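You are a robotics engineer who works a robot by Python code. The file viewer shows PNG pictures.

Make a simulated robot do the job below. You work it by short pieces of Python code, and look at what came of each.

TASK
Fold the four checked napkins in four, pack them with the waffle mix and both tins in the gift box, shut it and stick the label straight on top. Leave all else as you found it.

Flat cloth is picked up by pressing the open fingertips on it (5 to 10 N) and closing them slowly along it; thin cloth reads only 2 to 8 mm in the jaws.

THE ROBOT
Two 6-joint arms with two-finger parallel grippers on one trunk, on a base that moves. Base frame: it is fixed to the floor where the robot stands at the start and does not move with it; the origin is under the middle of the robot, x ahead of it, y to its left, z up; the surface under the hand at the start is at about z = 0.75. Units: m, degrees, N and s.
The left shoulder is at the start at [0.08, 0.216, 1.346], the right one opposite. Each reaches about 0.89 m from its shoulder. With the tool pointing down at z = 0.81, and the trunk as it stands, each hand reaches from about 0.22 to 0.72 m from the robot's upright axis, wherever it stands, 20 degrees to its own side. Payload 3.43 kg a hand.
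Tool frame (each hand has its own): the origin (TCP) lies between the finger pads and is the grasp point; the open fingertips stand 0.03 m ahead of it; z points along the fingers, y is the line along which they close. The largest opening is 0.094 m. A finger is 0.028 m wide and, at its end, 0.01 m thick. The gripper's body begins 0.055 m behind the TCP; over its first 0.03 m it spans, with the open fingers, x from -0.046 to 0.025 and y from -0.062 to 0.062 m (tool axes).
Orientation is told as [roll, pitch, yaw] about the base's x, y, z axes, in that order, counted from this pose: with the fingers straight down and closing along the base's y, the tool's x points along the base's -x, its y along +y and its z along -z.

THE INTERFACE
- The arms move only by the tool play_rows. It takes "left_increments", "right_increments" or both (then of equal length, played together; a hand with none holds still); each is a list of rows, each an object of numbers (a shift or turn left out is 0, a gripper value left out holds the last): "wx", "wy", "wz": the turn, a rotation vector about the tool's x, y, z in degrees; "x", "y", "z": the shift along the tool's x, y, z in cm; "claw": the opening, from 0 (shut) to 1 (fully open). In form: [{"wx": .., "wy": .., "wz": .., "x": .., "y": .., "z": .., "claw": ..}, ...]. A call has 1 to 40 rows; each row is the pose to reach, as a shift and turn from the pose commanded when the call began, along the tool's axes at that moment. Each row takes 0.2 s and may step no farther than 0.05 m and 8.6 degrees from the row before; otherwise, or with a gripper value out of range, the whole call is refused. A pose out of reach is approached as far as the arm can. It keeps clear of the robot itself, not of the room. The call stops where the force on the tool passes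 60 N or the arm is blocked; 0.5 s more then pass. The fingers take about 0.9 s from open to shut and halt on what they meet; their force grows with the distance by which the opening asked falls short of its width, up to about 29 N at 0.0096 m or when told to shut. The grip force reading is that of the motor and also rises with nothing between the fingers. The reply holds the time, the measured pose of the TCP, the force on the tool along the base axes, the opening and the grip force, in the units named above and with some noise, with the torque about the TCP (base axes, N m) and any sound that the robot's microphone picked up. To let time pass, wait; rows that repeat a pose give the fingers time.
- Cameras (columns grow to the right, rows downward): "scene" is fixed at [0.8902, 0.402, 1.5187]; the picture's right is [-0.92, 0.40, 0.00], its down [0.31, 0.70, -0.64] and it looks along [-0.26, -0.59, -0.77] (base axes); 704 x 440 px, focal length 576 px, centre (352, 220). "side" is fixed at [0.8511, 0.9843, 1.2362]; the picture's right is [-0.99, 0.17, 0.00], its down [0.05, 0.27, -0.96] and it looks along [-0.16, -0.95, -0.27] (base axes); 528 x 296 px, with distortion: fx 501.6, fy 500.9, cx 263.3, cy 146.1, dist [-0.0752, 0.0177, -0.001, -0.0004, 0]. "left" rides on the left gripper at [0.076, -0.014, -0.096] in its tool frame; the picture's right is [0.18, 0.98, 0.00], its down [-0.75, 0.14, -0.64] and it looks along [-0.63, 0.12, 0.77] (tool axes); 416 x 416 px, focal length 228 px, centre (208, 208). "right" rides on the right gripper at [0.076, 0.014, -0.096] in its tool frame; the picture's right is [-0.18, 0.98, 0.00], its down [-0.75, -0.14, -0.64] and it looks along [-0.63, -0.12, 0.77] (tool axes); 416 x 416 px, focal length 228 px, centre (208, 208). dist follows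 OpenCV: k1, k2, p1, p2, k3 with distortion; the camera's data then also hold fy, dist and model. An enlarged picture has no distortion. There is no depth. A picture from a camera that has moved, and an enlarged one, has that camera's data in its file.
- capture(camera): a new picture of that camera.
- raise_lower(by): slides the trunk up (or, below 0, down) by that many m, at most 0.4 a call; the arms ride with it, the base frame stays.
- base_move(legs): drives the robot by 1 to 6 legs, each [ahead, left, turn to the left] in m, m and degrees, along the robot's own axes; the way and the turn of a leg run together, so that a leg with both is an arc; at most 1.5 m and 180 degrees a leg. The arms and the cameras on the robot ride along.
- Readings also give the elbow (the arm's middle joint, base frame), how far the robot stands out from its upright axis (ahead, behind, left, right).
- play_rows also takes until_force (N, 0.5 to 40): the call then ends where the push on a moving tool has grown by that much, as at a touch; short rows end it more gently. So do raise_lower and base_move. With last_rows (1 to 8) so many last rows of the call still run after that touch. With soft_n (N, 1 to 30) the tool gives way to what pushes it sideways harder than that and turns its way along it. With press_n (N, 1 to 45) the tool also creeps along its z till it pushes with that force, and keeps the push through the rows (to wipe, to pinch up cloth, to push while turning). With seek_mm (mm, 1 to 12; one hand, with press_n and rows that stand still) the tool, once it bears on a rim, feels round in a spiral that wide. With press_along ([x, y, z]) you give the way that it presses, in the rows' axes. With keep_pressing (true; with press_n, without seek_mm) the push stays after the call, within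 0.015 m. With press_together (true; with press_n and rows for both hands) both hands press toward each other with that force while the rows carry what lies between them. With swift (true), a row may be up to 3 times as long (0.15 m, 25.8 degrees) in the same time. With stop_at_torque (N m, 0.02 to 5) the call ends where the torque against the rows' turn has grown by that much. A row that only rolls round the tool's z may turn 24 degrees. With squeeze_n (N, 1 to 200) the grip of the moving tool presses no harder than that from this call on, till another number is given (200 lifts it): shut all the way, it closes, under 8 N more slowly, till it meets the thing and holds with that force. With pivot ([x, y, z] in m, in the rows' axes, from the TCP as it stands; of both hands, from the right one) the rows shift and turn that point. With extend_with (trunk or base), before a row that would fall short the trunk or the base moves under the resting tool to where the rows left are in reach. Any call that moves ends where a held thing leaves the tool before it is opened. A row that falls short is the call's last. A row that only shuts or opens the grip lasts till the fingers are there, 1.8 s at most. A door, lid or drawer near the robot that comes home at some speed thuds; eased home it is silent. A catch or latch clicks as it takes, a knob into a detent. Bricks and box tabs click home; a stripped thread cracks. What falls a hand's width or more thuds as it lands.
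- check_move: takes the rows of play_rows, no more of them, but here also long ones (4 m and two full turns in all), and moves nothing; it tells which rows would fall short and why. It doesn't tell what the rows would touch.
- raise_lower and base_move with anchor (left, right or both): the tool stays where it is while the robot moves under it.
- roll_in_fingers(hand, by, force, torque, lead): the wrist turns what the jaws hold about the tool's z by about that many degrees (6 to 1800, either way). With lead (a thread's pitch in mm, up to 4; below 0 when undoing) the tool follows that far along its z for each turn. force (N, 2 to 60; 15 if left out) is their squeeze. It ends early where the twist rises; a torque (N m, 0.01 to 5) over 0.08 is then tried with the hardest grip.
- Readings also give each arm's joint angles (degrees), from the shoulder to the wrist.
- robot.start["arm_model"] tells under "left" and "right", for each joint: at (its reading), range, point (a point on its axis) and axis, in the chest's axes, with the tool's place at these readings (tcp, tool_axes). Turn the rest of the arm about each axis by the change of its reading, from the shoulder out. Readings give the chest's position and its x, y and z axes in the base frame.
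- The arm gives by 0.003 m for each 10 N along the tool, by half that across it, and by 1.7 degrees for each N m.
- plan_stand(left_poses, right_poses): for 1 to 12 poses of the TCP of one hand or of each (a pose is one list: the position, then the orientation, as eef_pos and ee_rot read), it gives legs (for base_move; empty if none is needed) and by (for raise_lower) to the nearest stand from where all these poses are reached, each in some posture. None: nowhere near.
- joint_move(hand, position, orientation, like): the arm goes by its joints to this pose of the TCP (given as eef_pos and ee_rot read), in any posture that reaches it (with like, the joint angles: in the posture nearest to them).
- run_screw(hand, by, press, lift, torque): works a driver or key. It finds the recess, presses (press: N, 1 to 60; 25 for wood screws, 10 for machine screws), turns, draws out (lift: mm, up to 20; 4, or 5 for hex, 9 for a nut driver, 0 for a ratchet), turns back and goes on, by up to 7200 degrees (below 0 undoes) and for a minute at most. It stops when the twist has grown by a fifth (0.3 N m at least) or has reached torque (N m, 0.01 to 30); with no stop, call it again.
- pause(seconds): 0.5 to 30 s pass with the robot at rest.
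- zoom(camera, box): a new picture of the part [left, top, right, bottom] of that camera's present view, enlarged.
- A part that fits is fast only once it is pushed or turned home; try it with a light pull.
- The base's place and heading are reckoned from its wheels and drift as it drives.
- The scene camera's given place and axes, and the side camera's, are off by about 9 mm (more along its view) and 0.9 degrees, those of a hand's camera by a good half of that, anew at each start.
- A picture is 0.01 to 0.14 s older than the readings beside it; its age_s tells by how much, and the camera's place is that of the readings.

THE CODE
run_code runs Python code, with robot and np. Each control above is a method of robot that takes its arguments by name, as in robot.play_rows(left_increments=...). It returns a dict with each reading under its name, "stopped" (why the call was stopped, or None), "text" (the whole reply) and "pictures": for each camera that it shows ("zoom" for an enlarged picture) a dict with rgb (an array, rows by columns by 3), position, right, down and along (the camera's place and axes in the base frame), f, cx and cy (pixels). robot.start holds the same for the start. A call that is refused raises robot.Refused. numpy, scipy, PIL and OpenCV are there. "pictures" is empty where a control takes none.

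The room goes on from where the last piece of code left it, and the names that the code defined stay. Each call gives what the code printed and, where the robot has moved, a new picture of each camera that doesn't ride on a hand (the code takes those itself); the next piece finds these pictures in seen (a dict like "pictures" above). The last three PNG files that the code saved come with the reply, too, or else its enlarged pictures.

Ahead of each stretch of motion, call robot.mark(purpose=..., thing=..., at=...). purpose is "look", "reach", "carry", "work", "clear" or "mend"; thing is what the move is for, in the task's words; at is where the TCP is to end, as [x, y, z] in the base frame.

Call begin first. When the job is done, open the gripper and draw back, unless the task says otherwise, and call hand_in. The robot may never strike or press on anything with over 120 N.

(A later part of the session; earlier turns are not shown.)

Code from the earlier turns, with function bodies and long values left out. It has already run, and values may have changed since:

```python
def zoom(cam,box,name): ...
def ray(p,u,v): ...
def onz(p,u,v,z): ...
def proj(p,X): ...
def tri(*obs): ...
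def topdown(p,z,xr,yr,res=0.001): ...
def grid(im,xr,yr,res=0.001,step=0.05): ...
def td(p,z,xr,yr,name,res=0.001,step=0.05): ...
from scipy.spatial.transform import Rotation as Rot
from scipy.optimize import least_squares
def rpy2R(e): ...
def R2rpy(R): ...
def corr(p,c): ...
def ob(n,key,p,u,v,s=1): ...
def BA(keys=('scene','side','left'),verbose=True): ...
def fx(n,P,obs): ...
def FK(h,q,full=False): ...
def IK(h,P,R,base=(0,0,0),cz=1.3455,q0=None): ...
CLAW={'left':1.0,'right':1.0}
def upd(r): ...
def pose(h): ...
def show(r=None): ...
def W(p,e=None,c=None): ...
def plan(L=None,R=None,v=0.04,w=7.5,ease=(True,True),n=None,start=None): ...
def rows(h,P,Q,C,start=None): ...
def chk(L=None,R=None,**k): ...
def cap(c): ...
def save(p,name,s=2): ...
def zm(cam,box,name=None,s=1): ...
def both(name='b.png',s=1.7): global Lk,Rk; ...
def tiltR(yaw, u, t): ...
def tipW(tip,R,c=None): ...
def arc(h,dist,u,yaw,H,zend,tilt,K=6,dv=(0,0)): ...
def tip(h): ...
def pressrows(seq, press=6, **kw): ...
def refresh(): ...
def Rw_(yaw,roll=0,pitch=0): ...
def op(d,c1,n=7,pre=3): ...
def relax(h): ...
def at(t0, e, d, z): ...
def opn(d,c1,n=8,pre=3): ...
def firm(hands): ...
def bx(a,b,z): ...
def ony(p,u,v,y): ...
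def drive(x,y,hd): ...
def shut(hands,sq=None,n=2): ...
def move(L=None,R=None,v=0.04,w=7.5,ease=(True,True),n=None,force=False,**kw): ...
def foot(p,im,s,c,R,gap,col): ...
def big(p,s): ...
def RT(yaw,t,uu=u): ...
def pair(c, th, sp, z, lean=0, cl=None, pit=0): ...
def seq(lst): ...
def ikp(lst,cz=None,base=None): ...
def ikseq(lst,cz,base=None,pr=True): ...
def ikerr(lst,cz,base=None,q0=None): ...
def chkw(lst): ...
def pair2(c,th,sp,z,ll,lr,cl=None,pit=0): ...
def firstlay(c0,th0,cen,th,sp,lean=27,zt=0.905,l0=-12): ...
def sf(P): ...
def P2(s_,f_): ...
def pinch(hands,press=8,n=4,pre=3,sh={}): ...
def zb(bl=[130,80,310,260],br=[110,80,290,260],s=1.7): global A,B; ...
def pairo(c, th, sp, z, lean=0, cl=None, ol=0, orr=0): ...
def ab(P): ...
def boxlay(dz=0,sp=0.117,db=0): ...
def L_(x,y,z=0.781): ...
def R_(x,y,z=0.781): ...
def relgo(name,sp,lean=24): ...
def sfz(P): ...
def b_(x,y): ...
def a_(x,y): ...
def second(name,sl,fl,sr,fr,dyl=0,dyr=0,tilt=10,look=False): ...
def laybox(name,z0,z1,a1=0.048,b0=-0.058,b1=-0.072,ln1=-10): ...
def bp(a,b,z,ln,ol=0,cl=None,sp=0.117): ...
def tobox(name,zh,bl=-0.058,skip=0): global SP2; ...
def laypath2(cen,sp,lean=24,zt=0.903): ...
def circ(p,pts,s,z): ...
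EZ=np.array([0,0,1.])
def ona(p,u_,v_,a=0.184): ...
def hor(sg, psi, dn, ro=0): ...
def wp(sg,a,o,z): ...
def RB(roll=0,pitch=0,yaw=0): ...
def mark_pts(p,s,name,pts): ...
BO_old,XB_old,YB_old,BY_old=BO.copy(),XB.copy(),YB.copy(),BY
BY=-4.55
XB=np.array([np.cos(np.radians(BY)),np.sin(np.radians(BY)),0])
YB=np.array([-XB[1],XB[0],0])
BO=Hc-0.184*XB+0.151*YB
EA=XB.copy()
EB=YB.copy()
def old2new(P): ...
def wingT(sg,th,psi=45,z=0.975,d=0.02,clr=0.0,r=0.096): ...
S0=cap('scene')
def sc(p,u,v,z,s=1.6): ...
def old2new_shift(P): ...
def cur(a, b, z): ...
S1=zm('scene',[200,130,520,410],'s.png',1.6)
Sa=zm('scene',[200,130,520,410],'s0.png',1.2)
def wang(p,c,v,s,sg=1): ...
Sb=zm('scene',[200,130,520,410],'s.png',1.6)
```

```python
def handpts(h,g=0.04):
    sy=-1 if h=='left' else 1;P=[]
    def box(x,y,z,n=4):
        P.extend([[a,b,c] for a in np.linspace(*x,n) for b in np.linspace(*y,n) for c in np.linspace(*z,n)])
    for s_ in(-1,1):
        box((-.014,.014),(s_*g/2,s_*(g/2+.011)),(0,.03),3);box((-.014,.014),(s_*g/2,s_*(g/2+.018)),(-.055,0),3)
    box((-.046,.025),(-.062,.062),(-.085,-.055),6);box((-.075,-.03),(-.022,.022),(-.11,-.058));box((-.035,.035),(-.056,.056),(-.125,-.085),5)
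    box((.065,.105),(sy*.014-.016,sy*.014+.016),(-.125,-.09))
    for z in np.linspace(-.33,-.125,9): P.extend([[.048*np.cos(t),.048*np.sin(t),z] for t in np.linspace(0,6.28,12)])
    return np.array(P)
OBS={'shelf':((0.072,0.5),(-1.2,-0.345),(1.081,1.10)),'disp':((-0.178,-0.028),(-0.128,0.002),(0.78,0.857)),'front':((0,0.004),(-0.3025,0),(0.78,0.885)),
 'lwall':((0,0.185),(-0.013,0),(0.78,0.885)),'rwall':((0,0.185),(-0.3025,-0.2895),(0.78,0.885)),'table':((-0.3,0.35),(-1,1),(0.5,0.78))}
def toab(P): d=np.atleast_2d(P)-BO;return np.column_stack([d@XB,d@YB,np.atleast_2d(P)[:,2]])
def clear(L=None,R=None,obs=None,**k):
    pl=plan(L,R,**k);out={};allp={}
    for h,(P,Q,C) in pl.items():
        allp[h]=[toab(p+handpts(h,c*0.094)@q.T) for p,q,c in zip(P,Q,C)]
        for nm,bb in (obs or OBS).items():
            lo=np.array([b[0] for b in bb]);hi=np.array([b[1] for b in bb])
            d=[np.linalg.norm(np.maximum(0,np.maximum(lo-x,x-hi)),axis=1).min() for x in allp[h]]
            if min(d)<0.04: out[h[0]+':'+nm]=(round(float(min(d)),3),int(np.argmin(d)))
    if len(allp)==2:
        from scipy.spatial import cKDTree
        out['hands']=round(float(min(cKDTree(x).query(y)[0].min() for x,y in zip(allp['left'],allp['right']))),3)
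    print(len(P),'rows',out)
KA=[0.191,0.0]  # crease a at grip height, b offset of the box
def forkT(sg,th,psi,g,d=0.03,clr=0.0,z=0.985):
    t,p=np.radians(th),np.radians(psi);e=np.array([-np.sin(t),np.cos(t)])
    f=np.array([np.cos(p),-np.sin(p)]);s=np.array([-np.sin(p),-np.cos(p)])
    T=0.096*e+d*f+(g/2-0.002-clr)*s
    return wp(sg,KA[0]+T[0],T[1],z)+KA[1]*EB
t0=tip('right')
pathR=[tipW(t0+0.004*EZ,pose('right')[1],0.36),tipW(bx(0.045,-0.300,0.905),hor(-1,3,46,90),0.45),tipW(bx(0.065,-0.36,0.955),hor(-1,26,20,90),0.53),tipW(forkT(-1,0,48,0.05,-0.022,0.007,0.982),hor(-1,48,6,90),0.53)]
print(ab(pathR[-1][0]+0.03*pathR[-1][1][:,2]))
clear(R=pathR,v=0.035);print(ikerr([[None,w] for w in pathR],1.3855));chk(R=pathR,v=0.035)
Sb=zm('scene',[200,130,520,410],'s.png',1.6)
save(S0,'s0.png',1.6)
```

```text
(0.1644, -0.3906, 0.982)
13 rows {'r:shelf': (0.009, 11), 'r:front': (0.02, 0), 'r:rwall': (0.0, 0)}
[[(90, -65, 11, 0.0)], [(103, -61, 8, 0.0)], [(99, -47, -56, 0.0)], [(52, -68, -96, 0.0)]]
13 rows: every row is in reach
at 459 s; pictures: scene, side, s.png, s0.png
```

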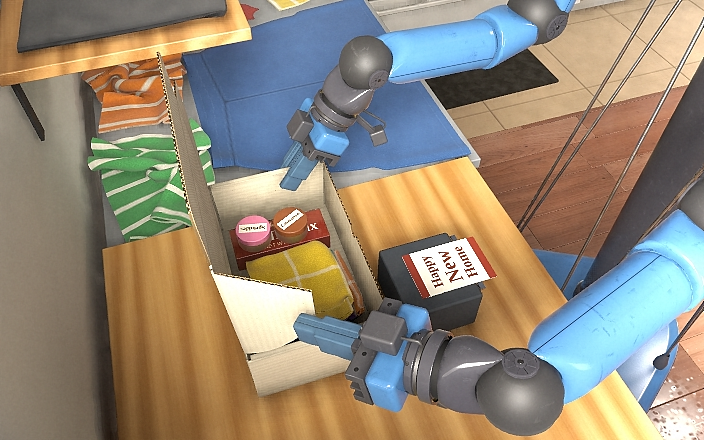

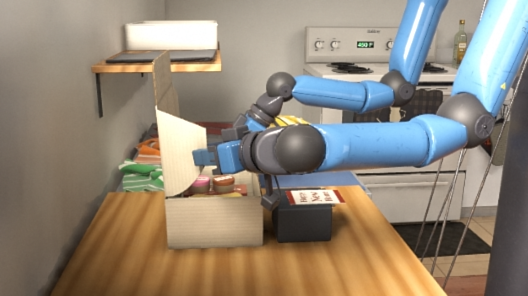

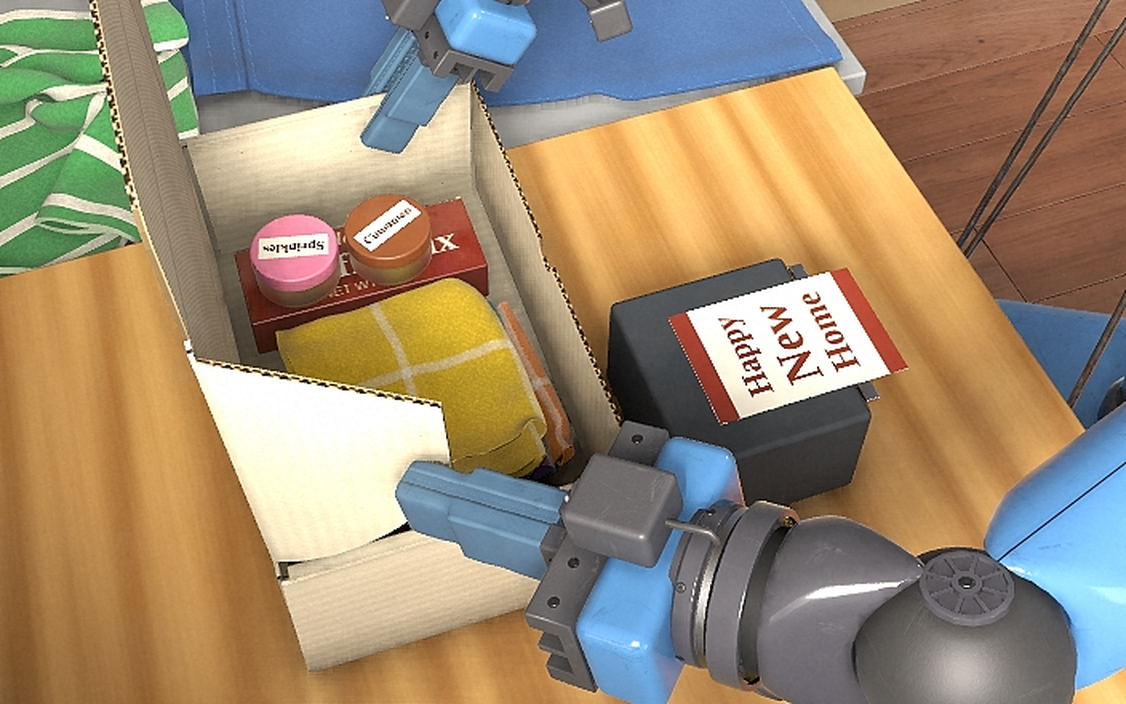

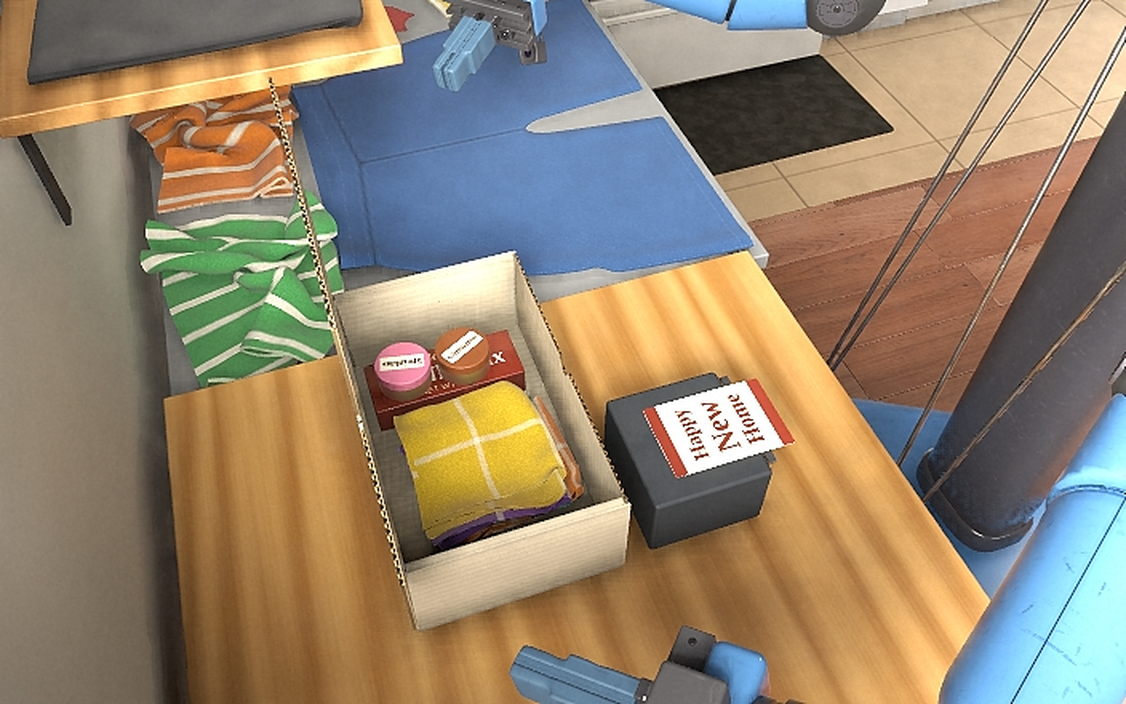

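```python
pathR=[tipW(t0+0.003*EZ,pose('right')[1],0.36),tipW(bx(0.045,-0.300,0.905),hor(-1,3,44,90),0.45),tipW(bx(0.065,-0.36,0.945),hor(-1,26,14,90),0.53),tipW(forkT(-1,0,48,0.05,-0.022,0.007,0.978),hor(-1,48,2,90),0.53)]
clear(R=pathR,v=0.035)
robot.mark(purpose='reach',thing='gift box: right wing of the lid',at=[float(x) for x in pathR[-1][0]])
r=upd(robot.play_rows(right_increments=[dict(claw=0.34)],squeeze_n=200));CLAW['right']=0.34
r=move(R=pathR[1:],v=[0.025,0.035,0.035])
print(ab(tip('right')))
Rk=cap('right');Lk=cap('left');save(np.hstack([Lk['rgb'],Rk['rgb']]),'b.png',1.7)
Sb=zm('scene',[130,60,450,410],'s.png',1.5)
```

```text
13 rows {'r:shelf': (0.023, 12), 'r:front': (0.02, 0), 'r:rwall': (0.0, 0)}
t 463.2 stopped: None base [0.125, -0.041, -4.7] chest 1.3855
  left [0.8016, 0.1193, 0.9821] [1.0, -75.8, -50.4] F [-3.4, -2.5, 1.1] open 0.0 gf 22.6
  right [0.8039, -0.3473, 0.9793] [-0.9, -88.2, 44.0] F [0.8, 1.5, 1.2] open 0.0485 gf 0.1
  > right joints allow a turn about the tool's z of: [270.0, -70.0]
(0.1639, -0.3915, 0.9784)
at 463 s; pictures: scene, side, b.png, s.png
```

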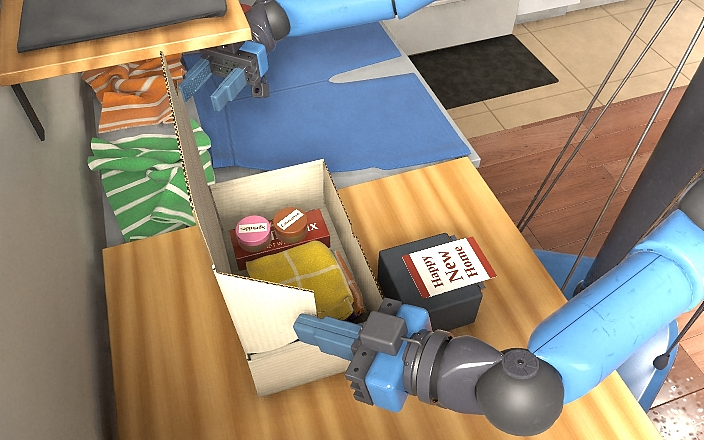

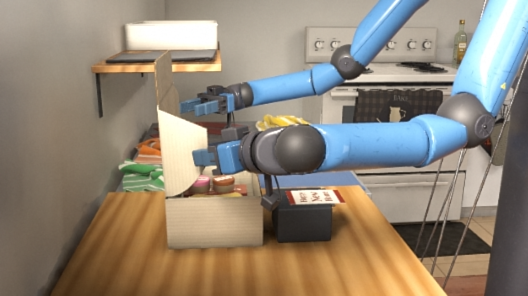

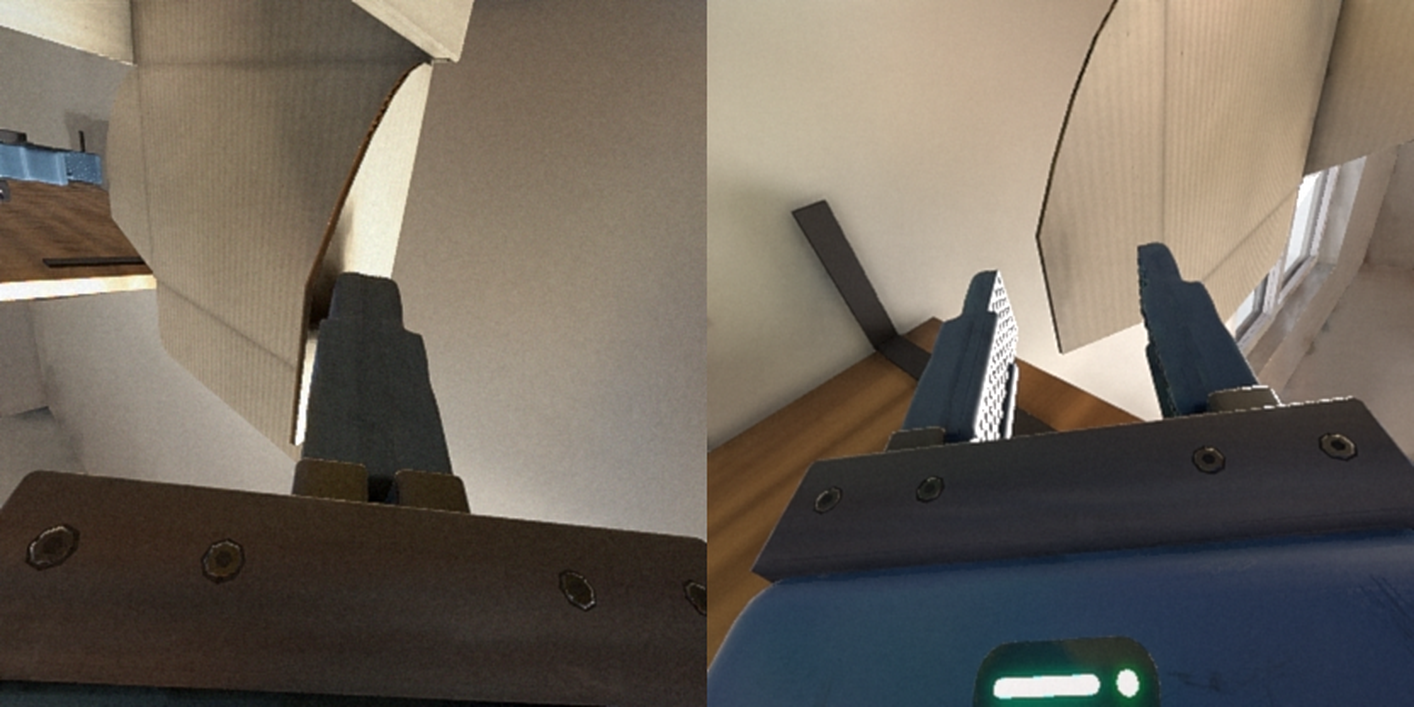

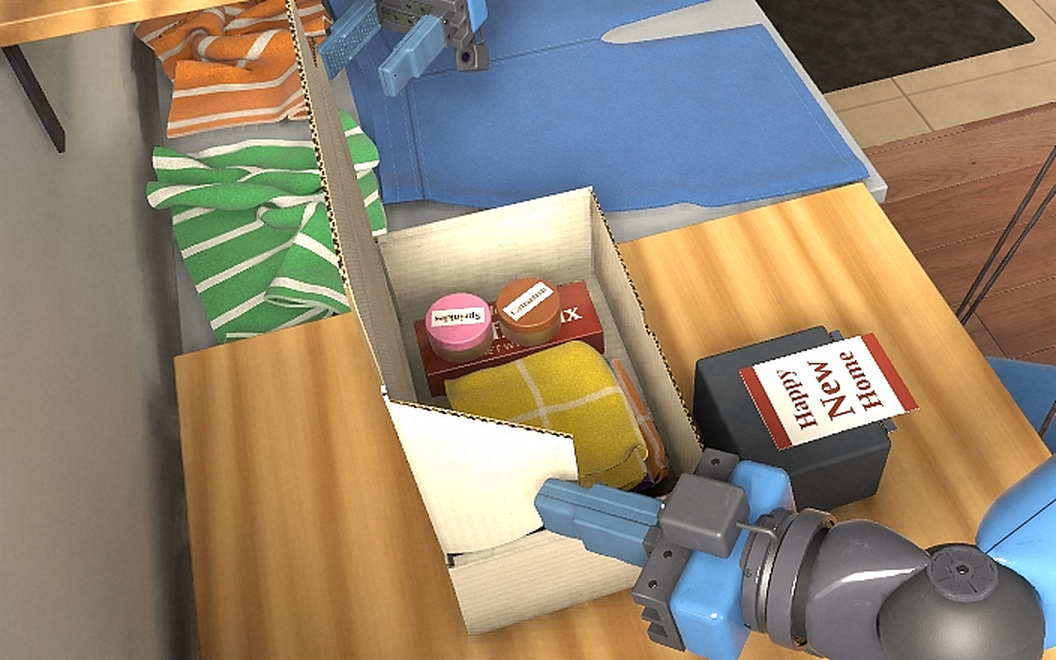

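```python
s=1.7
print('upper tri',[ab(tri((Rk,(1061-707)/s,351/s),(Lk,112/s,217/s))[0])],tri((Rk,(1061-707)/s,351/s),(Lk,112/s,217/s))[1])
print('upper z',ab(onz(Rk,(1061-707)/s,351/s,1.0235)),'lower z',ab(onz(Rk,(1038-707)/s,236/s,0.9635)))
print('crease R',ona(Rk,(1165-707)/s,200/s,0.189),ona(Rk,(1165-707)/s,50/s,0.187))
print('hinge L',ona(Lk,430/s,62/s,0.186),'hinge R',ona(Lk,134/s,65/s,0.184))
print('L wing top vertex',ab(onz(Lk,299/s,444/s,1.028)),ab(tri((Lk,299/s,444/s),(Rk,(1304-707)/s,174/s))[0]))
wang(Sb,(388,398),(572,435),1.5)
print(ab(sc(Sb,469,633,0.78,1.5)),ab(sc(Sb,592,186,0.885,1.5)),ab(sc(Sb,373,236,0.885,1.5)))
print('orig',ab(sc(S0,417,629,0.78,1.6)),ab(sc(S0,515,251,0.885,1.6)))
```

```text
upper tri [(0.1876, -0.3836, 1.0235)] [0.002, 0.002]
upper z (0.1904, -0.3822, 1.0235) lower z (0.1872, -0.3826, 0.9635)
crease R (0.189, -0.2859, 0.9836) (0.187, -0.2863, 0.9173)
hinge L (0.186, -0.0068, 0.8884) hinge R (0.184, -0.298, 0.8873)
L wing top vertex (0.1096, 0.0257, 1.028) (0.1745, -0.0207, 1.0665)
[ 0.1937 -0.0074  1.056 ] [0.1053 0.0248 1.023 ] len 0.094 angle 70.0
(0.1882, 0.0028, 0.78) (-0.0023, -0.2979, 0.885) (0.1821, -0.301, 0.885)
orig (0.185, 0.0001, 0.78) (-0.0004, -0.303, 0.885)
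at 463 s; pictures: none, as the robot has not moved
```

```python
KA=[0.1885,0.003];d_=0.028
pathR=[tipW(forkT(-1,0,48,0.046,d_,0.006,0.978),hor(-1,48,2,90),0.046/0.094)];pathL=[W(None)]
for u in (0.08,0.25,0.45,0.65,0.85,1.0):
    psi=48-52*u;al=42*(1-min(1,u/0.92));th=90-psi-al
    g=d_*np.tan(np.radians(al))+0.004/np.cos(np.radians(al))+0.003*(1-u)+0.001
    w_=np.clip((u-0.4)/0.6,0,1)
    pathR.append(tipW(forkT(-1,th,psi,g,d_,0,0.978+0.022*w_),hor(-1,psi,2+13*w_,90),g/0.094))
    thl=62+27*w_
    pathL.append(tipW(wingT(1,thl,d=0.02+0.008*w_,z=0.975+0.029*w_),hor(1,45,14.2,90),0))
    print(round(th),round(g,4),ab(pathR[-1][0]+0.03*pathR[-1][1][:,2]))
vv=[0.02,0.006,0.009,0.011,0.012,0.013,0.013]
clear(L=pathL,R=pathR,v=vv);chk(L=pathL,R=pathR,v=vv)
robot.mark(purpose='work',thing='gift box: both wings of the lid',at=[float(x) for x in pathR[-1][0]])
r=move(L=pathL,R=pathR,v=vv)
print(ab(tip('left')),ab(tip('right')))
both('b.png')
Sb=zm('scene',[130,60,450,410],'s.png',1.5)
```

```text
8 0.031 (0.1863, -0.352, 0.978)
24 0.0244 (0.1659, -0.349, 0.978)
44 0.018 (0.1444, -0.3371, 0.9798)
63 0.0123 (0.1287, -0.318, 0.9872)
83 0.007 (0.1211, -0.2943, 0.9945)
94 0.005 (0.1207, -0.2808, 1.0)
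18 rows {'r:shelf': (0.015, 12), 'r:front': (0.023, 13), 'r:rwall': (0.023, 13), 'hands': 0.213}
18 rows: every row is in reach
t 467.3 stopped: None base [0.125, -0.041, -4.7] chest 1.3855
  left [0.797, 0.0856, 1.0112] [-0.9, -75.9, -48.5] F [-2.9, -1.5, 0.1] open 0.0 gf 23.1
  right [0.7626, -0.2093, 1.0071] [-0.6, -74.7, -7.8] F [0.0, -0.3, -2.6] open 0.0067 gf 21.9
  > left joints allow a turn about the tool's z of: [100.0, -240.0]
  > right joints allow a turn about the tool's z of: [130.0, -210.0]
(0.1231, -0.0032, 1.0039) (0.1205, -0.2814, 0.9992)
at 467 s; pictures: scene, side, b.png, s.png
```

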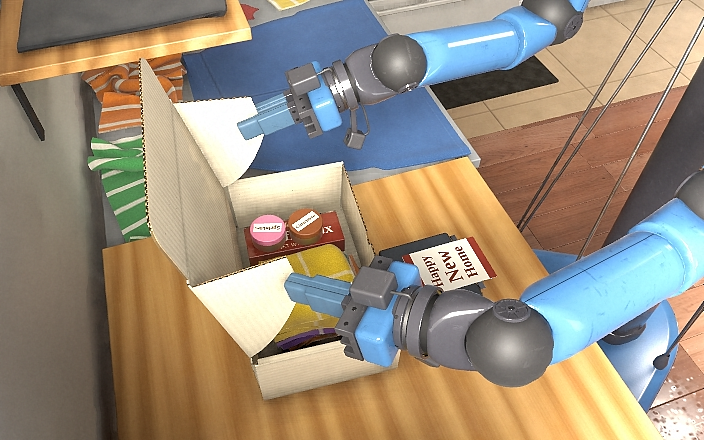

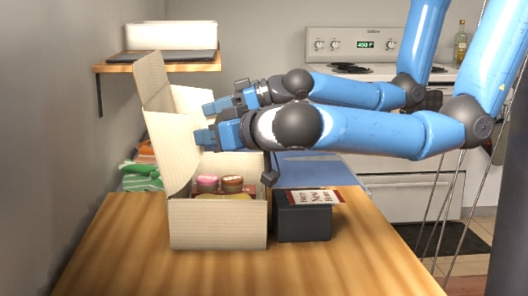

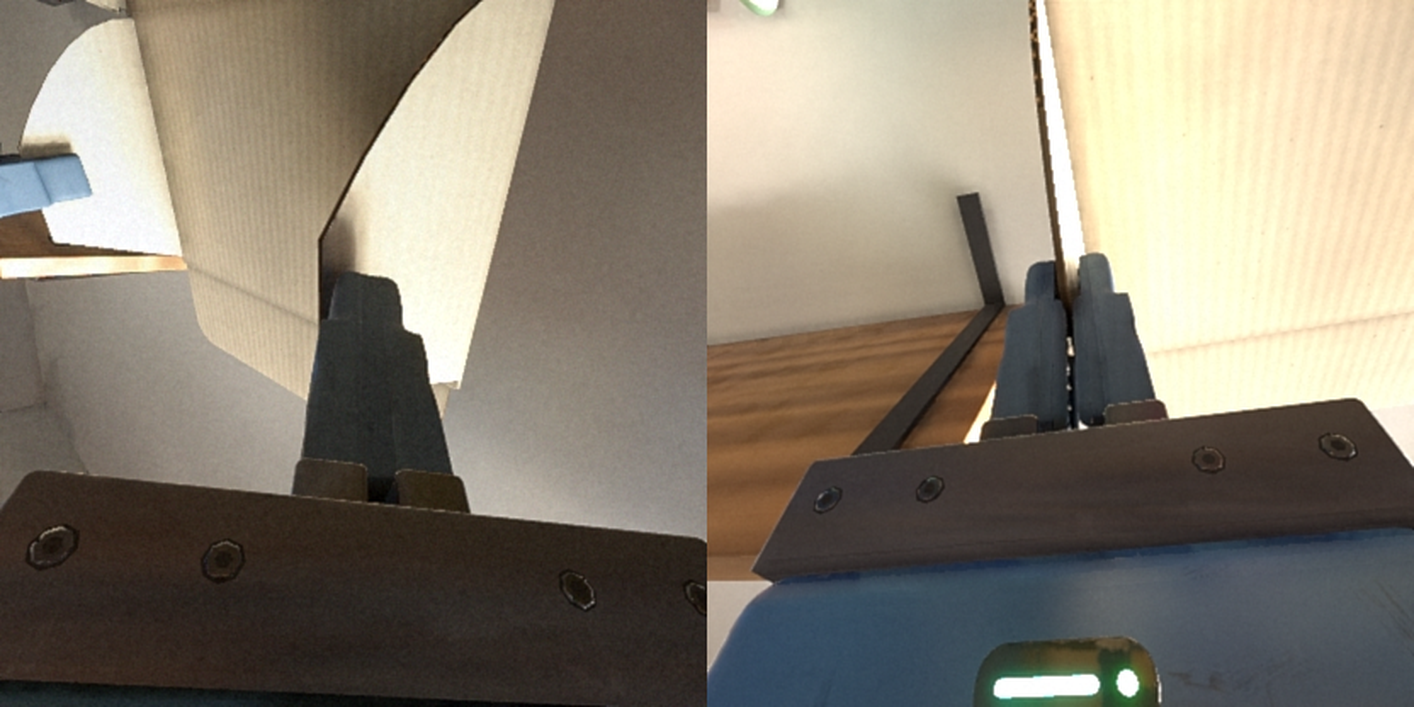

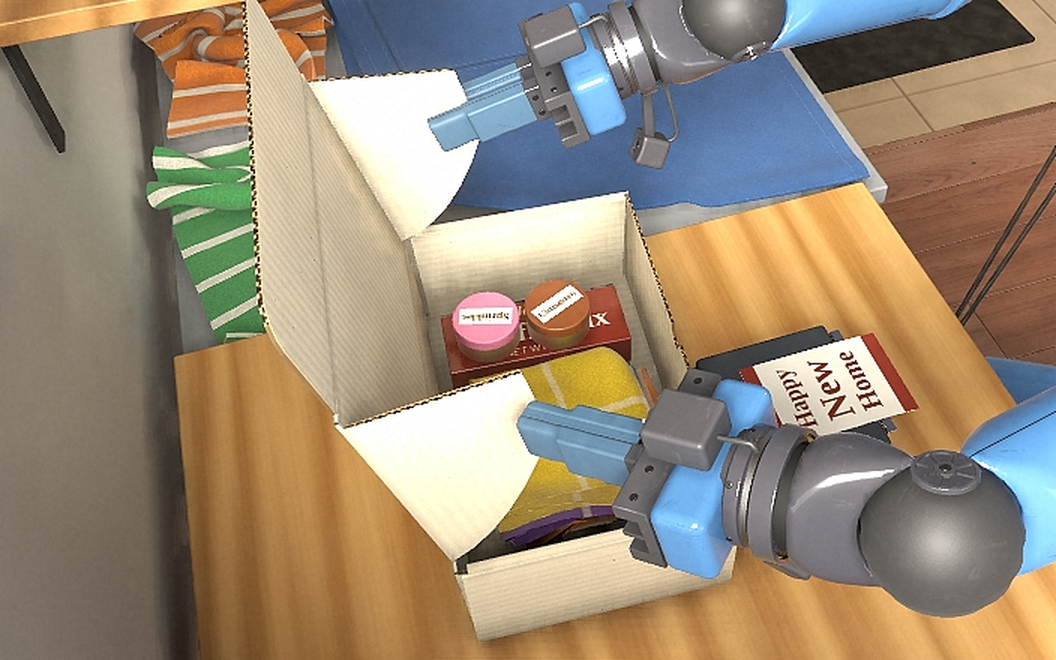

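```python
S1=zm('scene',[180,60,400,220],'s.png',1.6)
S2=zm('scene',[170,250,410,410],'s2.png',1.6)
D1=zm('side',[120,35,300,260],'d.png',2.0)
```

```text
at 467 s; pictures: s.png, s2.png, d.png
```

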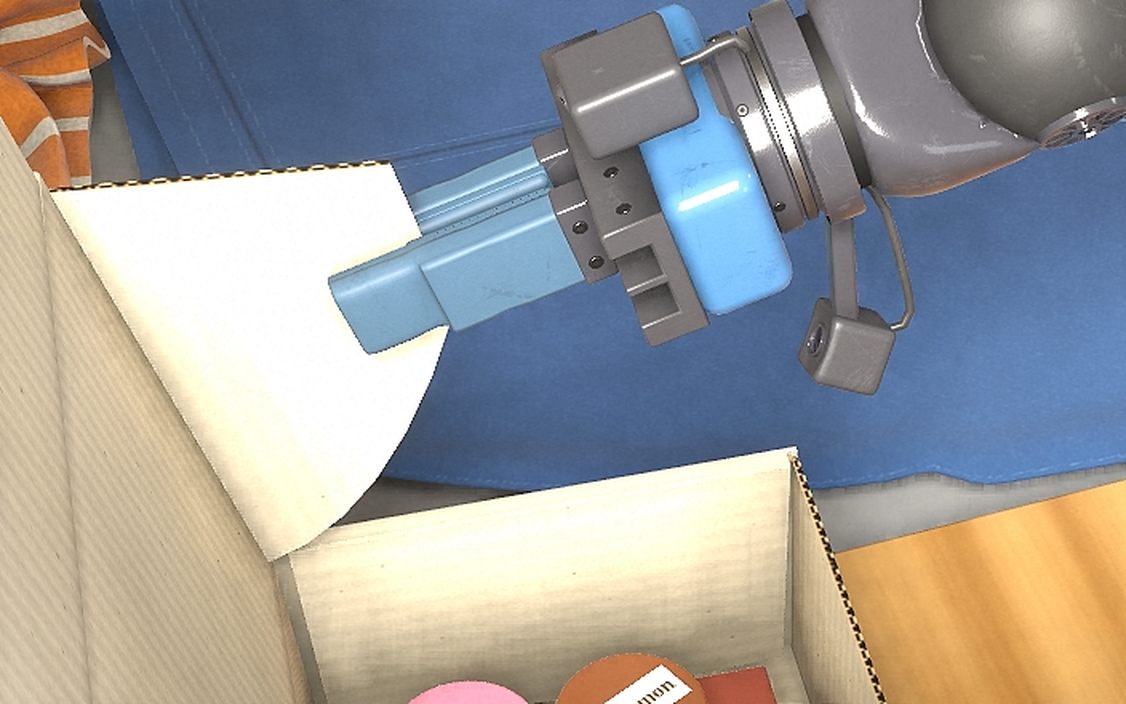

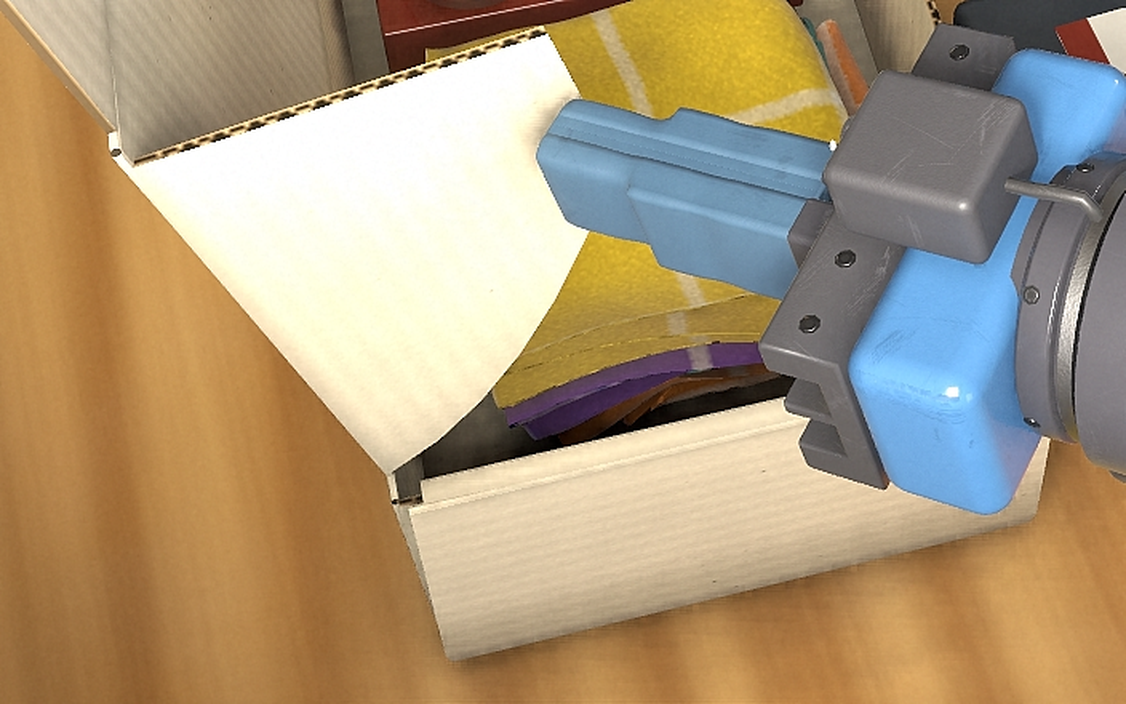

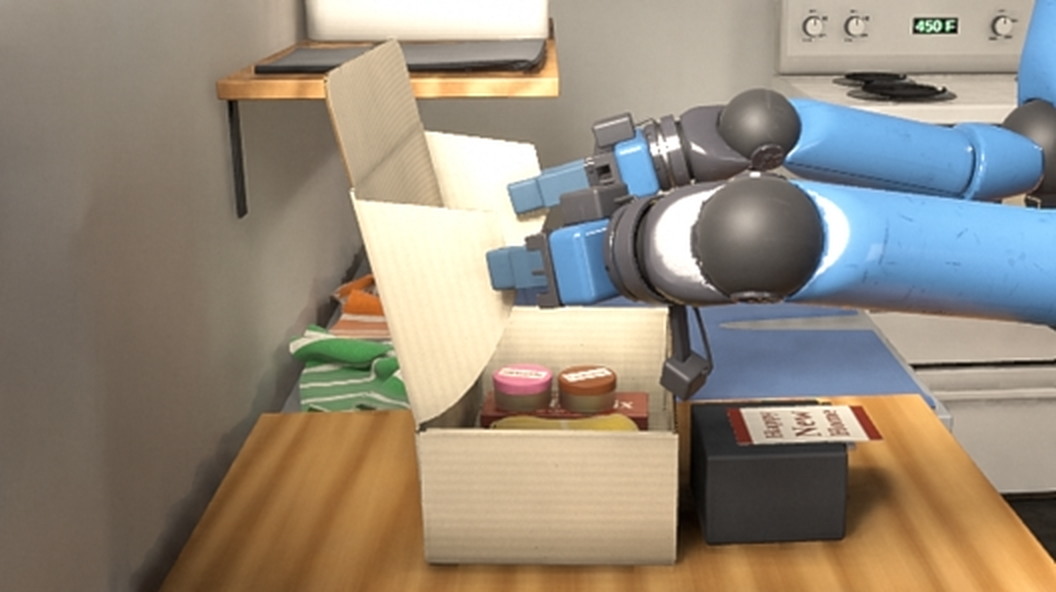

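```python
Rd=Rot.from_euler('z',BY-BY_old,degrees=True).as_matrix()
def nw(p):
    q=dict(p);q['position']=old2new(p['position'])
    for k in('right','down','along'): q[k]=Rd@np.array(p[k])
    return q
G=dict(ha=0.183,hz=0.886,L=0.178,F=0.078,hw=0.139)
def boxP(x,a,b,z):
    y=np.radians(x[2]);d=np.array([a-0.0925,b+0.151]);return bx(0.0925+x[0]+np.cos(y)*d[0]-np.sin(y)*d[1],-0.151+x[1]+np.sin(y)*d[0]+np.cos(y)*d[1],z)
def inbox(x,P):
    q=toab(np.array(P,float))[0];y=np.radians(x[2]);d=q[:2]-[0.0925+x[0],-0.151+x[1]]
    return np.array([0.0925+np.cos(y)*d[0]+np.sin(y)*d[1],-0.151-np.sin(y)*d[0]+np.cos(y)*d[1],q[2]])
def lidP(x,s,w,b,gam=None):
    g=np.radians(x[3] if gam is None else gam);return boxP(x,G['ha']-s*np.sin(g)-w*np.cos(g),b,G['hz']+s*np.cos(g)-w*np.sin(g))
def inlid(x,P):
    q=inbox(x,P);g=np.radians(x[3]);da,dz=G['ha']-q[0],q[2]-G['hz'];return np.array([da*np.sin(g)+dz*np.cos(g),da*np.cos(g)-dz*np.sin(g),q[1]])
def model(x):
    M={}
    for n,a,b in(('FL',0,0),('FR',0,-.3025),('BL',.185,0),('BR',.185,-.3025)): M[n+'rim']=boxP(x,a,b,.885);M[n+'foot']=boxP(x,a,b,.780)
    for n,sg,th in(('L',1,x[4]),('R',-1,x[5])):
        t=np.radians(th);bc=-0.151+sg*G['hw']
        M[n+'c0']=lidP(x,.006,0,bc);M[n+'c1']=lidP(x,.171,0,bc);M[n+'k']=lidP(x,G['L'],0,bc)
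        M[n+'v1']=lidP(x,.1375,.096*np.sin(t),bc+sg*.096*np.cos(t));M[n+'v0']=lidP(x,.0775,.096*np.sin(t),bc+sg*.096*np.cos(t))
        f=np.radians(x[6]);M[n+'f']=lidP(x,G['L']+G['F']*np.cos(f),G['F']*np.sin(f),bc-sg*0.012)
    return M
def fit(obs,x0,free):
    x=np.array(x0,float)
    def f(v):
        x[free]=v;M=model(x);return np.concatenate([(proj(p,M[n])-np.array([u,w])/s)/p['f']*np.linalg.norm(M[n]-p['position'])*1000 for p,s,n,u,w in obs])
    r=least_squares(f,x[free],x_scale=np.array([.01,.01,3,5,5,5,5])[free]);res=f(r.x).reshape(-1,2)
    print('fit',x.round(4).tolist());print({o[2]+str(i):tuple(e.round(1).tolist()) for i,(o,e) in enumerate(zip(obs,res))});return x.copy()
a1,a2,d1=nw(S1),nw(S2),nw(D1)
obs=[(a1,1.6,n,u,v) for n,u,v in[('FRrim',795,447),('Rc1',52,190),('Rv1',388,161),('Rc0',272,561),('Rk',38,176)]]+[(a2,1.6,n,u,v) for n,u,v in[('BLfoot',450,660),('BLrim',409,512),('FLfoot',1036,519),('Lc0',387,474),('Lc1',133,165),('Lv1',544,30),('Lk',112,140)]]+[(d1,2,n,u,v) for n,u,v in[('BLfoot',426,562),('FLfoot',676,561),('FLrim',677,433),('BLrim',421,432),('Lc1',355,199),('Lk',352,191),('Rv1',535,144),('Rc1',426,131)]]
X=fit(obs,[0,0,0,-15,95,95,0],[0,1,2,3,4,5])
print(inlid(X,tip('left')),inlid(X,tip('right')))
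```

```text
fit [-0.0137, 0.0185, -4.5576, -13.238, 100.4277, 81.384, 0.0]
{'FRrim0': (-0.8, 4.3), 'Rc11': (-0.2, 5.7), 'Rv12': (1.6, -2.1), 'Rc03': (1.5, 1.8), 'Rk4': (0.7, 4.5), 'BLfoot5': (-0.5, -0.2), 'BLrim6': (-1.8, -3.3), 'FLfoot7': (-1.2, -1.4), 'Lc08': (2.3, -7.1), 'Lc19': (-1.2, -4.7), 'Lv110': (4.0, -2.0), 'Lk11': (0.4, -2.6), 'BLfoot12': (-0.5, 4.2), 'FLfoot13': (-0.6, 3.7), 'FLrim14': (-1.3, 0.3), 'BLrim15': (-2.2, 2.1), 'Lc116': (-0.2, 2.8), 'Lk17': (-0.2, 1.6), 'Rv118': (0.9, 5.6), 'Rc119': (-3.0, 9.2)}
[ 0.1018  0.0821 -0.0187] [ 0.1017  0.062  -0.2961]
at 467 s; pictures: none, as the robot has not moved
```

```python
obs2=obs+[(Lk,1.7,n,u,v) for n,u,v in[('Lc1',460,381),('Lv0',320,240),('Rc0',131,17),('Rc1',181,255),('Rv1',50,242),('Rk',187,268)]]+[(Rk,1.7,n,u-707,v) for n,u,v in[]]
def fitG(obs,x0,free,keys,side_off=True):
    x=np.array(x0,float)
    def f(v):
        x[free]=v[:len(free)]
        for k,val in zip(keys,v[len(free):]): G[k]=val
        M=model(x);out=[]
        for p,s,n,u,w in obs:
            e=(proj(p,M[n])-np.array([u,w])/s)/p['f']*np.linalg.norm(M[n]-p['position'])*1000
            if np.array(p['position'])[1]>0.9: e=e-v[-2:]
            out.append(e)
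        return np.concatenate(out+[v[-2:]*0.2])
    v0=np.concatenate([x[free],[G[k] for k in keys],[0,0]])
    r=least_squares(f,v0,x_scale=np.concatenate([np.array([.01,.01,3,5,5,5,5])[free],[.01]*len(keys),[3,3]]));res=f(r.x)[:-2].reshape(-1,2)
    print('fit',x.round(4).tolist(),{k:round(float(G[k]),4) for k in G},r.x[-2:].round(1));print({o[2]+str(i):tuple(e.round(1).tolist()) for i,(o,e) in enumerate(zip(obs,res))});return x.copy()
X=fitG(obs2,X,[0,1,2,3,4,5],['hw','ha','hz'])
print(inlid(X,tip('left')),inlid(X,tip('right')))
B=zm('right',[150,0,270,260],'r.png',2)
```

```text
fit [-0.0136, 0.0218, -4.3971, -12.5708, 103.6039, 89.1389, 0.0] {'ha': 0.1852, 'hz': 0.8916, 'L': 0.178, 'F': 0.078, 'hw': 0.1426} [-1.3  2. ]
{'FRrim0': (-0.3, 6.4), 'Rc11': (-2.1, 0.6), 'Rv12': (3.3, 1.4), 'Rc03': (-1.9, -1.7), 'Rk4': (-1.3, -0.7), 'BLfoot5': (0.7, 3.1), 'BLrim6': (-0.6, -0.1), 'FLfoot7': (0.4, 1.2), 'Lc08': (1.0, -2.9), 'Lc19': (-1.5, -2.2), 'Lv110': (3.0, -3.3), 'Lk11': (0.1, -0.3), 'BLfoot12': (0.9, 3.9), 'FLfoot13': (1.4, 3.1), 'FLrim14': (0.7, -0.6), 'BLrim15': (-0.9, 1.4), 'Lc116': (-0.6, -3.9), 'Lk17': (-0.5, -5.2), 'Rv118': (1.4, 0.4), 'Rc119': (-2.5, 0.9), 'Lc120': (1.1, 1.2), 'Lv021': (-0.8, 4.9), 'Rc022': (1.5, 0.6), 'Rc123': (1.4, -4.3), 'Rv124': (-0.6, -3.3), 'Rk25': (-3.2, -10.5)}
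[ 0.0969  0.0812 -0.0221] [ 0.0964  0.0619 -0.2996]
at 467 s; pictures: r.png
```

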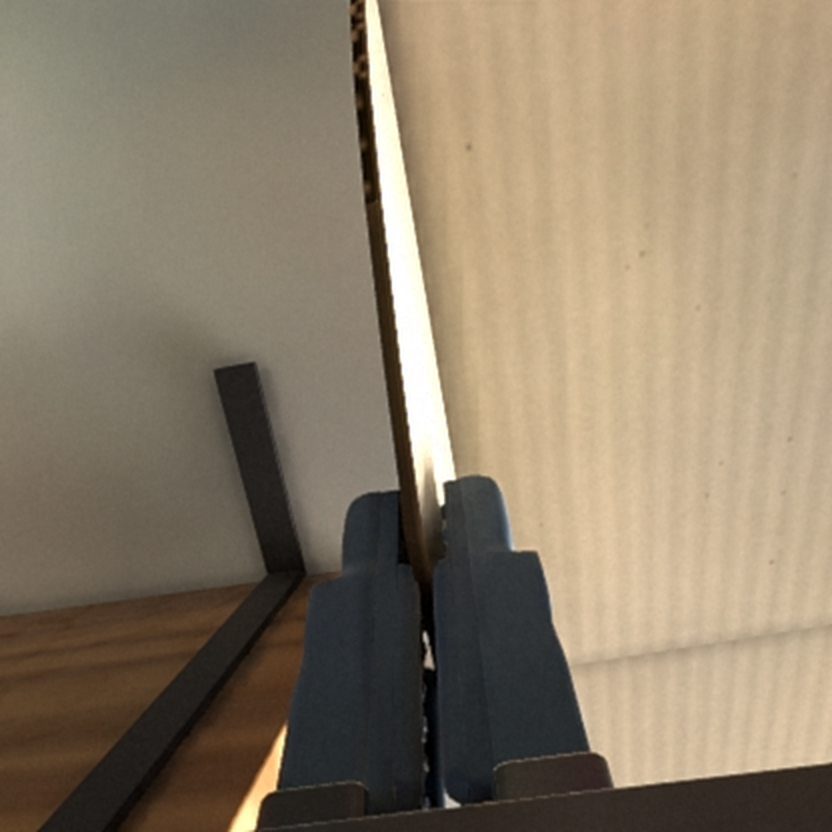

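```python
G.update(ha=0.184,hz=0.886,hw=0.139)
TL=[0.,0.]
def boxP(x,a,b,z):
    # tilt: TL[0] lift of right end (m), TL[1] lift of the back (m)
    r_=TL[0]/0.3025;p_=TL[1]/0.185;h=z-0.78
    a,b,z=a-p_*h,b+r_*h,z-r_*b+p_*a
    y=np.radians(x[2]);d=np.array([a-0.0925,b+0.151]);return bx(0.0925+x[0]+np.cos(y)*d[0]-np.sin(y)*d[1],-0.151+x[1]+np.sin(y)*d[0]+np.cos(y)*d[1],z)
def fitT(obs,x0,free,keys=(),tilt=True):
    x=np.array(x0,float);nk=len(keys)
    def f(v):
        x[free]=v[:len(free)]
        for k,val in zip(keys,v[len(free):]): G[k]=val
        TL[:]=v[-4:-2] if tilt else [0,0]
        M=model(x);out=[]
        for p,s,n,u,w in obs:
            e=(proj(p,M[n])-np.array([u,w])/s)/p['f']*np.linalg.norm(M[n]-p['position'])*1000
            if np.array(p['position'])[1]>0.9: e=e-v[-2:]
            out.append(e)
        return np.concatenate(out+[v[-4:-2]*10,v[-2:]*0.2])
    v0=np.concatenate([x[free],[G[k] for k in keys],[0,0,0,0]])
    r=least_squares(f,v0,x_scale=np.concatenate([np.array([.01,.01,3,5,5,5,5])[free],[.01]*nk,[.01,.01,3,3]]));res=f(r.x)[:-4].reshape(-1,2)
    print('fit',x.round(4).tolist(),{k:round(float(G[k]),4) for k in G},'lift R,back',np.round(TL,4),'side off',r.x[-2:].round(1));print({o[2]+str(i):tuple(e.round(1).tolist()) for i,(o,e) in enumerate(zip(obs,res))});return x.copy()
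X=fitT(obs2,X,[0,1,2,3,4,5],['hw','ha','hz'])
```

```text
fit [-0.014, 0.0195, -4.7073, -12.8048, 104.1194, 86.5689, 0.0] {'ha': 0.186, 'hz': 0.8862, 'L': 0.178, 'F': 0.078, 'hw': 0.1402} lift R,back [0.0064 0.0014] side off [-1.2  2. ]
{'FRrim0': (1.4, 1.7), 'Rc11': (-0.9, 1.8), 'Rv12': (4.4, 0.2), 'Rc03': (-1.1, -2.0), 'Rk4': (0.0, 0.5), 'BLfoot5': (-0.7, -0.1), 'BLrim6': (-0.8, -1.4), 'FLfoot7': (-0.9, -0.3), 'Lc08': (0.5, -3.6), 'Lc19': (-0.8, 0.2), 'Lv110': (3.1, -1.3), 'Lk11': (0.8, 2.3), 'BLfoot12': (0.5, 1.3), 'FLfoot13': (0.6, 2.3), 'FLrim14': (0.7, -0.3), 'BLrim15': (-0.9, -0.1), 'Lc116': (-0.6, 0.0), 'Lk17': (-0.6, -1.2), 'Rv118': (2.4, -1.3), 'Rc119': (-2.1, -0.5), 'Lc120': (2.6, -2.0), 'Lv021': (-1.0, 0.7), 'Rc022': (1.7, 3.7), 'Rc123': (3.1, -0.3), 'Rv124': (-1.6, -0.4), 'Rk25': (-1.4, -6.3)}
at 467 s; pictures: none, as the robot has not moved
```

```python
G.update(ha=0.185,hz=0.886,hw=0.140);TL0=list(TL)
pR,QR=pose('right');pL,QL=pose('left');pc0=pR+0.013*QR[:,2];tl0=tip('left')
def wingP(x,sg,s,r,th,gam): t=np.radians(th);return lidP(x,s,r*np.sin(t),-0.151+sg*(G['hw']+r*np.cos(t)),gam)
ref=wingP(X,-1,0.102,0.079,86.6,X[3]);offR=pc0-ref
refL=wingP(X,1,0.101,0.084,104,X[3]);offL=tl0-refL
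print(offR.round(4),offL.round(4))
pathR=[];pathL=[]
for gam in (-7,0,8,16,24,32,40):
    u=min(1,(gam+12.8)/16);TL[:]=np.array(TL0)*max(0,1-(gam+12.8)/10);k=(gam+12.8)/52.8
    th=86.6+9.5*u
    P=wingP(X,-1,0.102,0.079,th,gam)+offR+0.004*k*EA
    thh=th+2.7;e1=wingP(X,-1,0.102,0.079,thh,gam)-wingP(X,-1,0.102,0,thh,gam);e2=wingP(X,-1,0.2,0,thh,gam)-wingP(X,-1,0.1,0,thh,gam)
    n=np.cross(e1,e2);n/=np.linalg.norm(n);n*=np.sign(n@QR[:,1])
    z=hor(-1,-4.7,15-7*k,90)[:,2];z=z-(z@n)*n;z/=np.linalg.norm(z);Q=np.column_stack([np.cross(n,z),n,z])
    pathR.append(W(P-0.013*z,Q))
    T=wingP(X,1,0.101+0.008*k,0.084-0.010*k,104-4*k,gam)+offL+0.002*k*EA
    pathL.append(tipW(T,QL,0))
    print(gam,ab(P),ab(T),np.round(Rot.from_matrix(QR.T@Q).as_rotvec(degrees=True),1))
TL[:]=[0,0]
def obs_box(x):
    o=dict(OBS);o['front']=((x[0]-0.011,x[0]+0.015),(-0.3025+x[1],x[1]),(0.78,0.885));o['lwall']=((x[0]+.01,x[0]+0.195),(x[1]-0.016,x[1]+0.007),(0.78,0.885));o['rwall']=((x[0]-.012,x[0]+0.175),(x[1]-0.31,x[1]-0.283),(0.78,0.885));return o
clear(L=pathL,R=pathR,v=0.012,obs=obs_box(X));chk(L=pathL,R=pathR,v=0.012)
```

```text
[ 0.0002 -0.0063 -0.0065] [ 0.0013  0.007  -0.0003]
-7 (0.0941, -0.2774, 0.9933) (0.1137, -0.0043, 0.9973) [ 3.7 -1.1  0.3]
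0 (0.0828, -0.2726, 0.9815) (0.1027, -0.0043, 0.9887) [ 7.5 -1.9  2.1]
8 (0.0705, -0.2689, 0.9696) (0.0907, -0.0021, 0.978) [ 9.  -2.8  3.6]
16 (0.0595, -0.268, 0.9559) (0.0802, -0.0001, 0.9658) [ 8.5 -3.8  4.7]
24 (0.0505, -0.2672, 0.9408) (0.0711, 0.0018, 0.9524) [ 7.9 -4.9  5.6]
32 (0.0437, -0.2666, 0.9244) (0.0639, 0.0035, 0.9378) [ 7.1 -5.9  6.5]
40 (0.0393, -0.2662, 0.9072) (0.0585, 0.005, 0.9224) [ 6.3 -7.   7.3]
12 rows {'l:front': (0.038, 11), 'l:lwall': (0.024, 11), 'r:shelf': (0.037, 0), 'r:front': (0.009, 11), 'r:rwall': (0.005, 11), 'r:table': (0.039, 11), 'hands': 0.193}
12 rows: every row is in reach
at 467 s; pictures: scene, side
```

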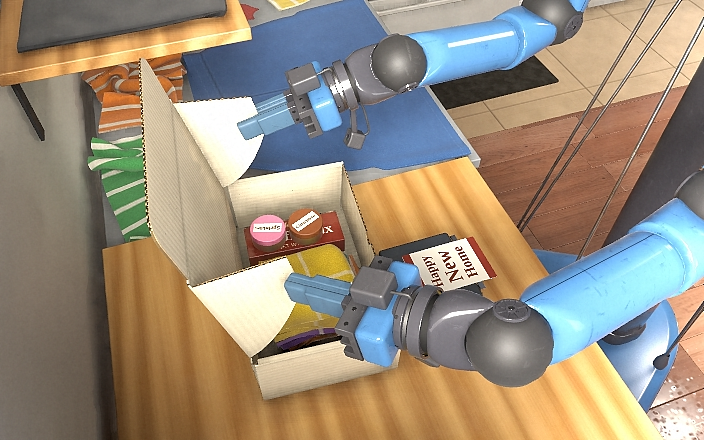

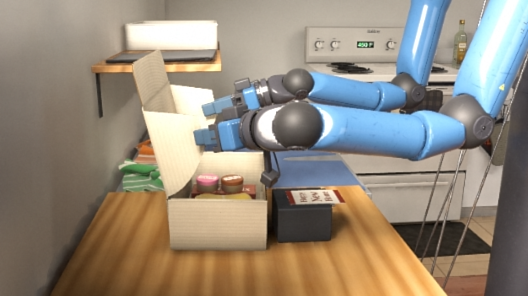

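```python
def lowpaths(X,gams,g0,g1,sR,rR,thR0,thR1,sL,rL,thL0,thL1,TL0,dn0,dn1,bias=0.004,dsL=(0.008,-0.010)):
    pR,QR=pose('right');pL,QL=pose('left');pc0=pR+0.013*QR[:,2];tl0=tip('left');TL[:]=TL0
    offR=pc0-wingP(X,-1,sR,rR,thR0,g0);offL=tl0-wingP(X,1,sL,rL,thL0,g0);print('off',offR.round(4),offL.round(4))
    pr=[];pl=[]
    for gam in gams:
        u=min(1,(gam-g0)/16);TL[:]=np.array(TL0)*max(0,1-(gam-g0)/10);k=(gam-g0)/(g1-g0);th=thR0+(thR1-thR0)*u
        P=wingP(X,-1,sR,rR,th,gam)+offR+bias*k*EA
        thh=th+2.7;e1=wingP(X,-1,sR,rR,thh,gam)-wingP(X,-1,sR,0,thh,gam);e2=wingP(X,-1,0.2,0,thh,gam)-wingP(X,-1,0.1,0,thh,gam)
        n=np.cross(e1,e2);n/=np.linalg.norm(n);n*=np.sign(n@QR[:,1])
        z=hor(-1,X[2],dn0+(dn1-dn0)*k,90)[:,2];z=z-(z@n)*n;z/=np.linalg.norm(z);Q=np.column_stack([np.cross(n,z),n,z])
        pr.append(W(P-0.013*z,Q));T=wingP(X,1,sL+dsL[0]*k,rL+dsL[1]*k,thL0+(thL1-thL0)*k,gam)+offL+0.5*bias*k*EA;pl.append(tipW(T,QL,0))
        print(gam,ab(P),ab(T))
    TL[:]=[0,0];return pl,pr
pathL,pathR=lowpaths(X,(-7,0,6,12,21,30,38),-12.8,38,0.0957,0.0775,86.6,96,0.101,0.084,104,100,TL0,15,8)
robot.mark(purpose='work',thing='gift box: lower the lid with the wings held in',at=[float(x) for x in pathR[3][0]])
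r=move(L=pathL[:4],R=pathR[:4],v=0.010,squeeze_n=10)
both('b.png')
Sb=zm('scene',[160,70,450,410],'s.png',1.6)
```

```text
off [ 0.0001 -0.0062  0.    ] [ 0.0013  0.007  -0.0003]
-7 (0.0947, -0.2775, 0.9934) (0.1138, -0.0043, 0.9973)
0 (0.0842, -0.2729, 0.9817) (0.1029, -0.0042, 0.9888)
6 (0.0756, -0.2696, 0.9731) (0.0938, -0.0025, 0.9809)
12 (0.0675, -0.2689, 0.9636) (0.0854, -0.0009, 0.9723)
21 (0.0572, -0.268, 0.9477) (0.0745, 0.0013, 0.9578)
30 (0.0496, -0.2673, 0.9304) (0.0657, 0.0033, 0.9419)
38 (0.0452, -0.2669, 0.914) (0.0598, 0.0049, 0.9268)
t 470.1 stopped: None base [0.125, -0.041, -4.7] chest 1.3855
  left [0.7595, 0.091, 0.9805] [-0.8, -76.0, -48.6] F [-3.9, -2.7, 1.9] open 0.0 gf 22.3
  right [0.7259, -0.1904, 0.973] [7.1, -79.2, -24.5] F [0.1, 1.8, 9.6] open 0.007 gf 21.8
  > left joints allow a turn about the tool's z of: [90.0, -240.0]
  > right joints allow a turn about the tool's z of: [100.0, -240.0]
at 470 s; pictures: scene, side, b.png, s.png
```

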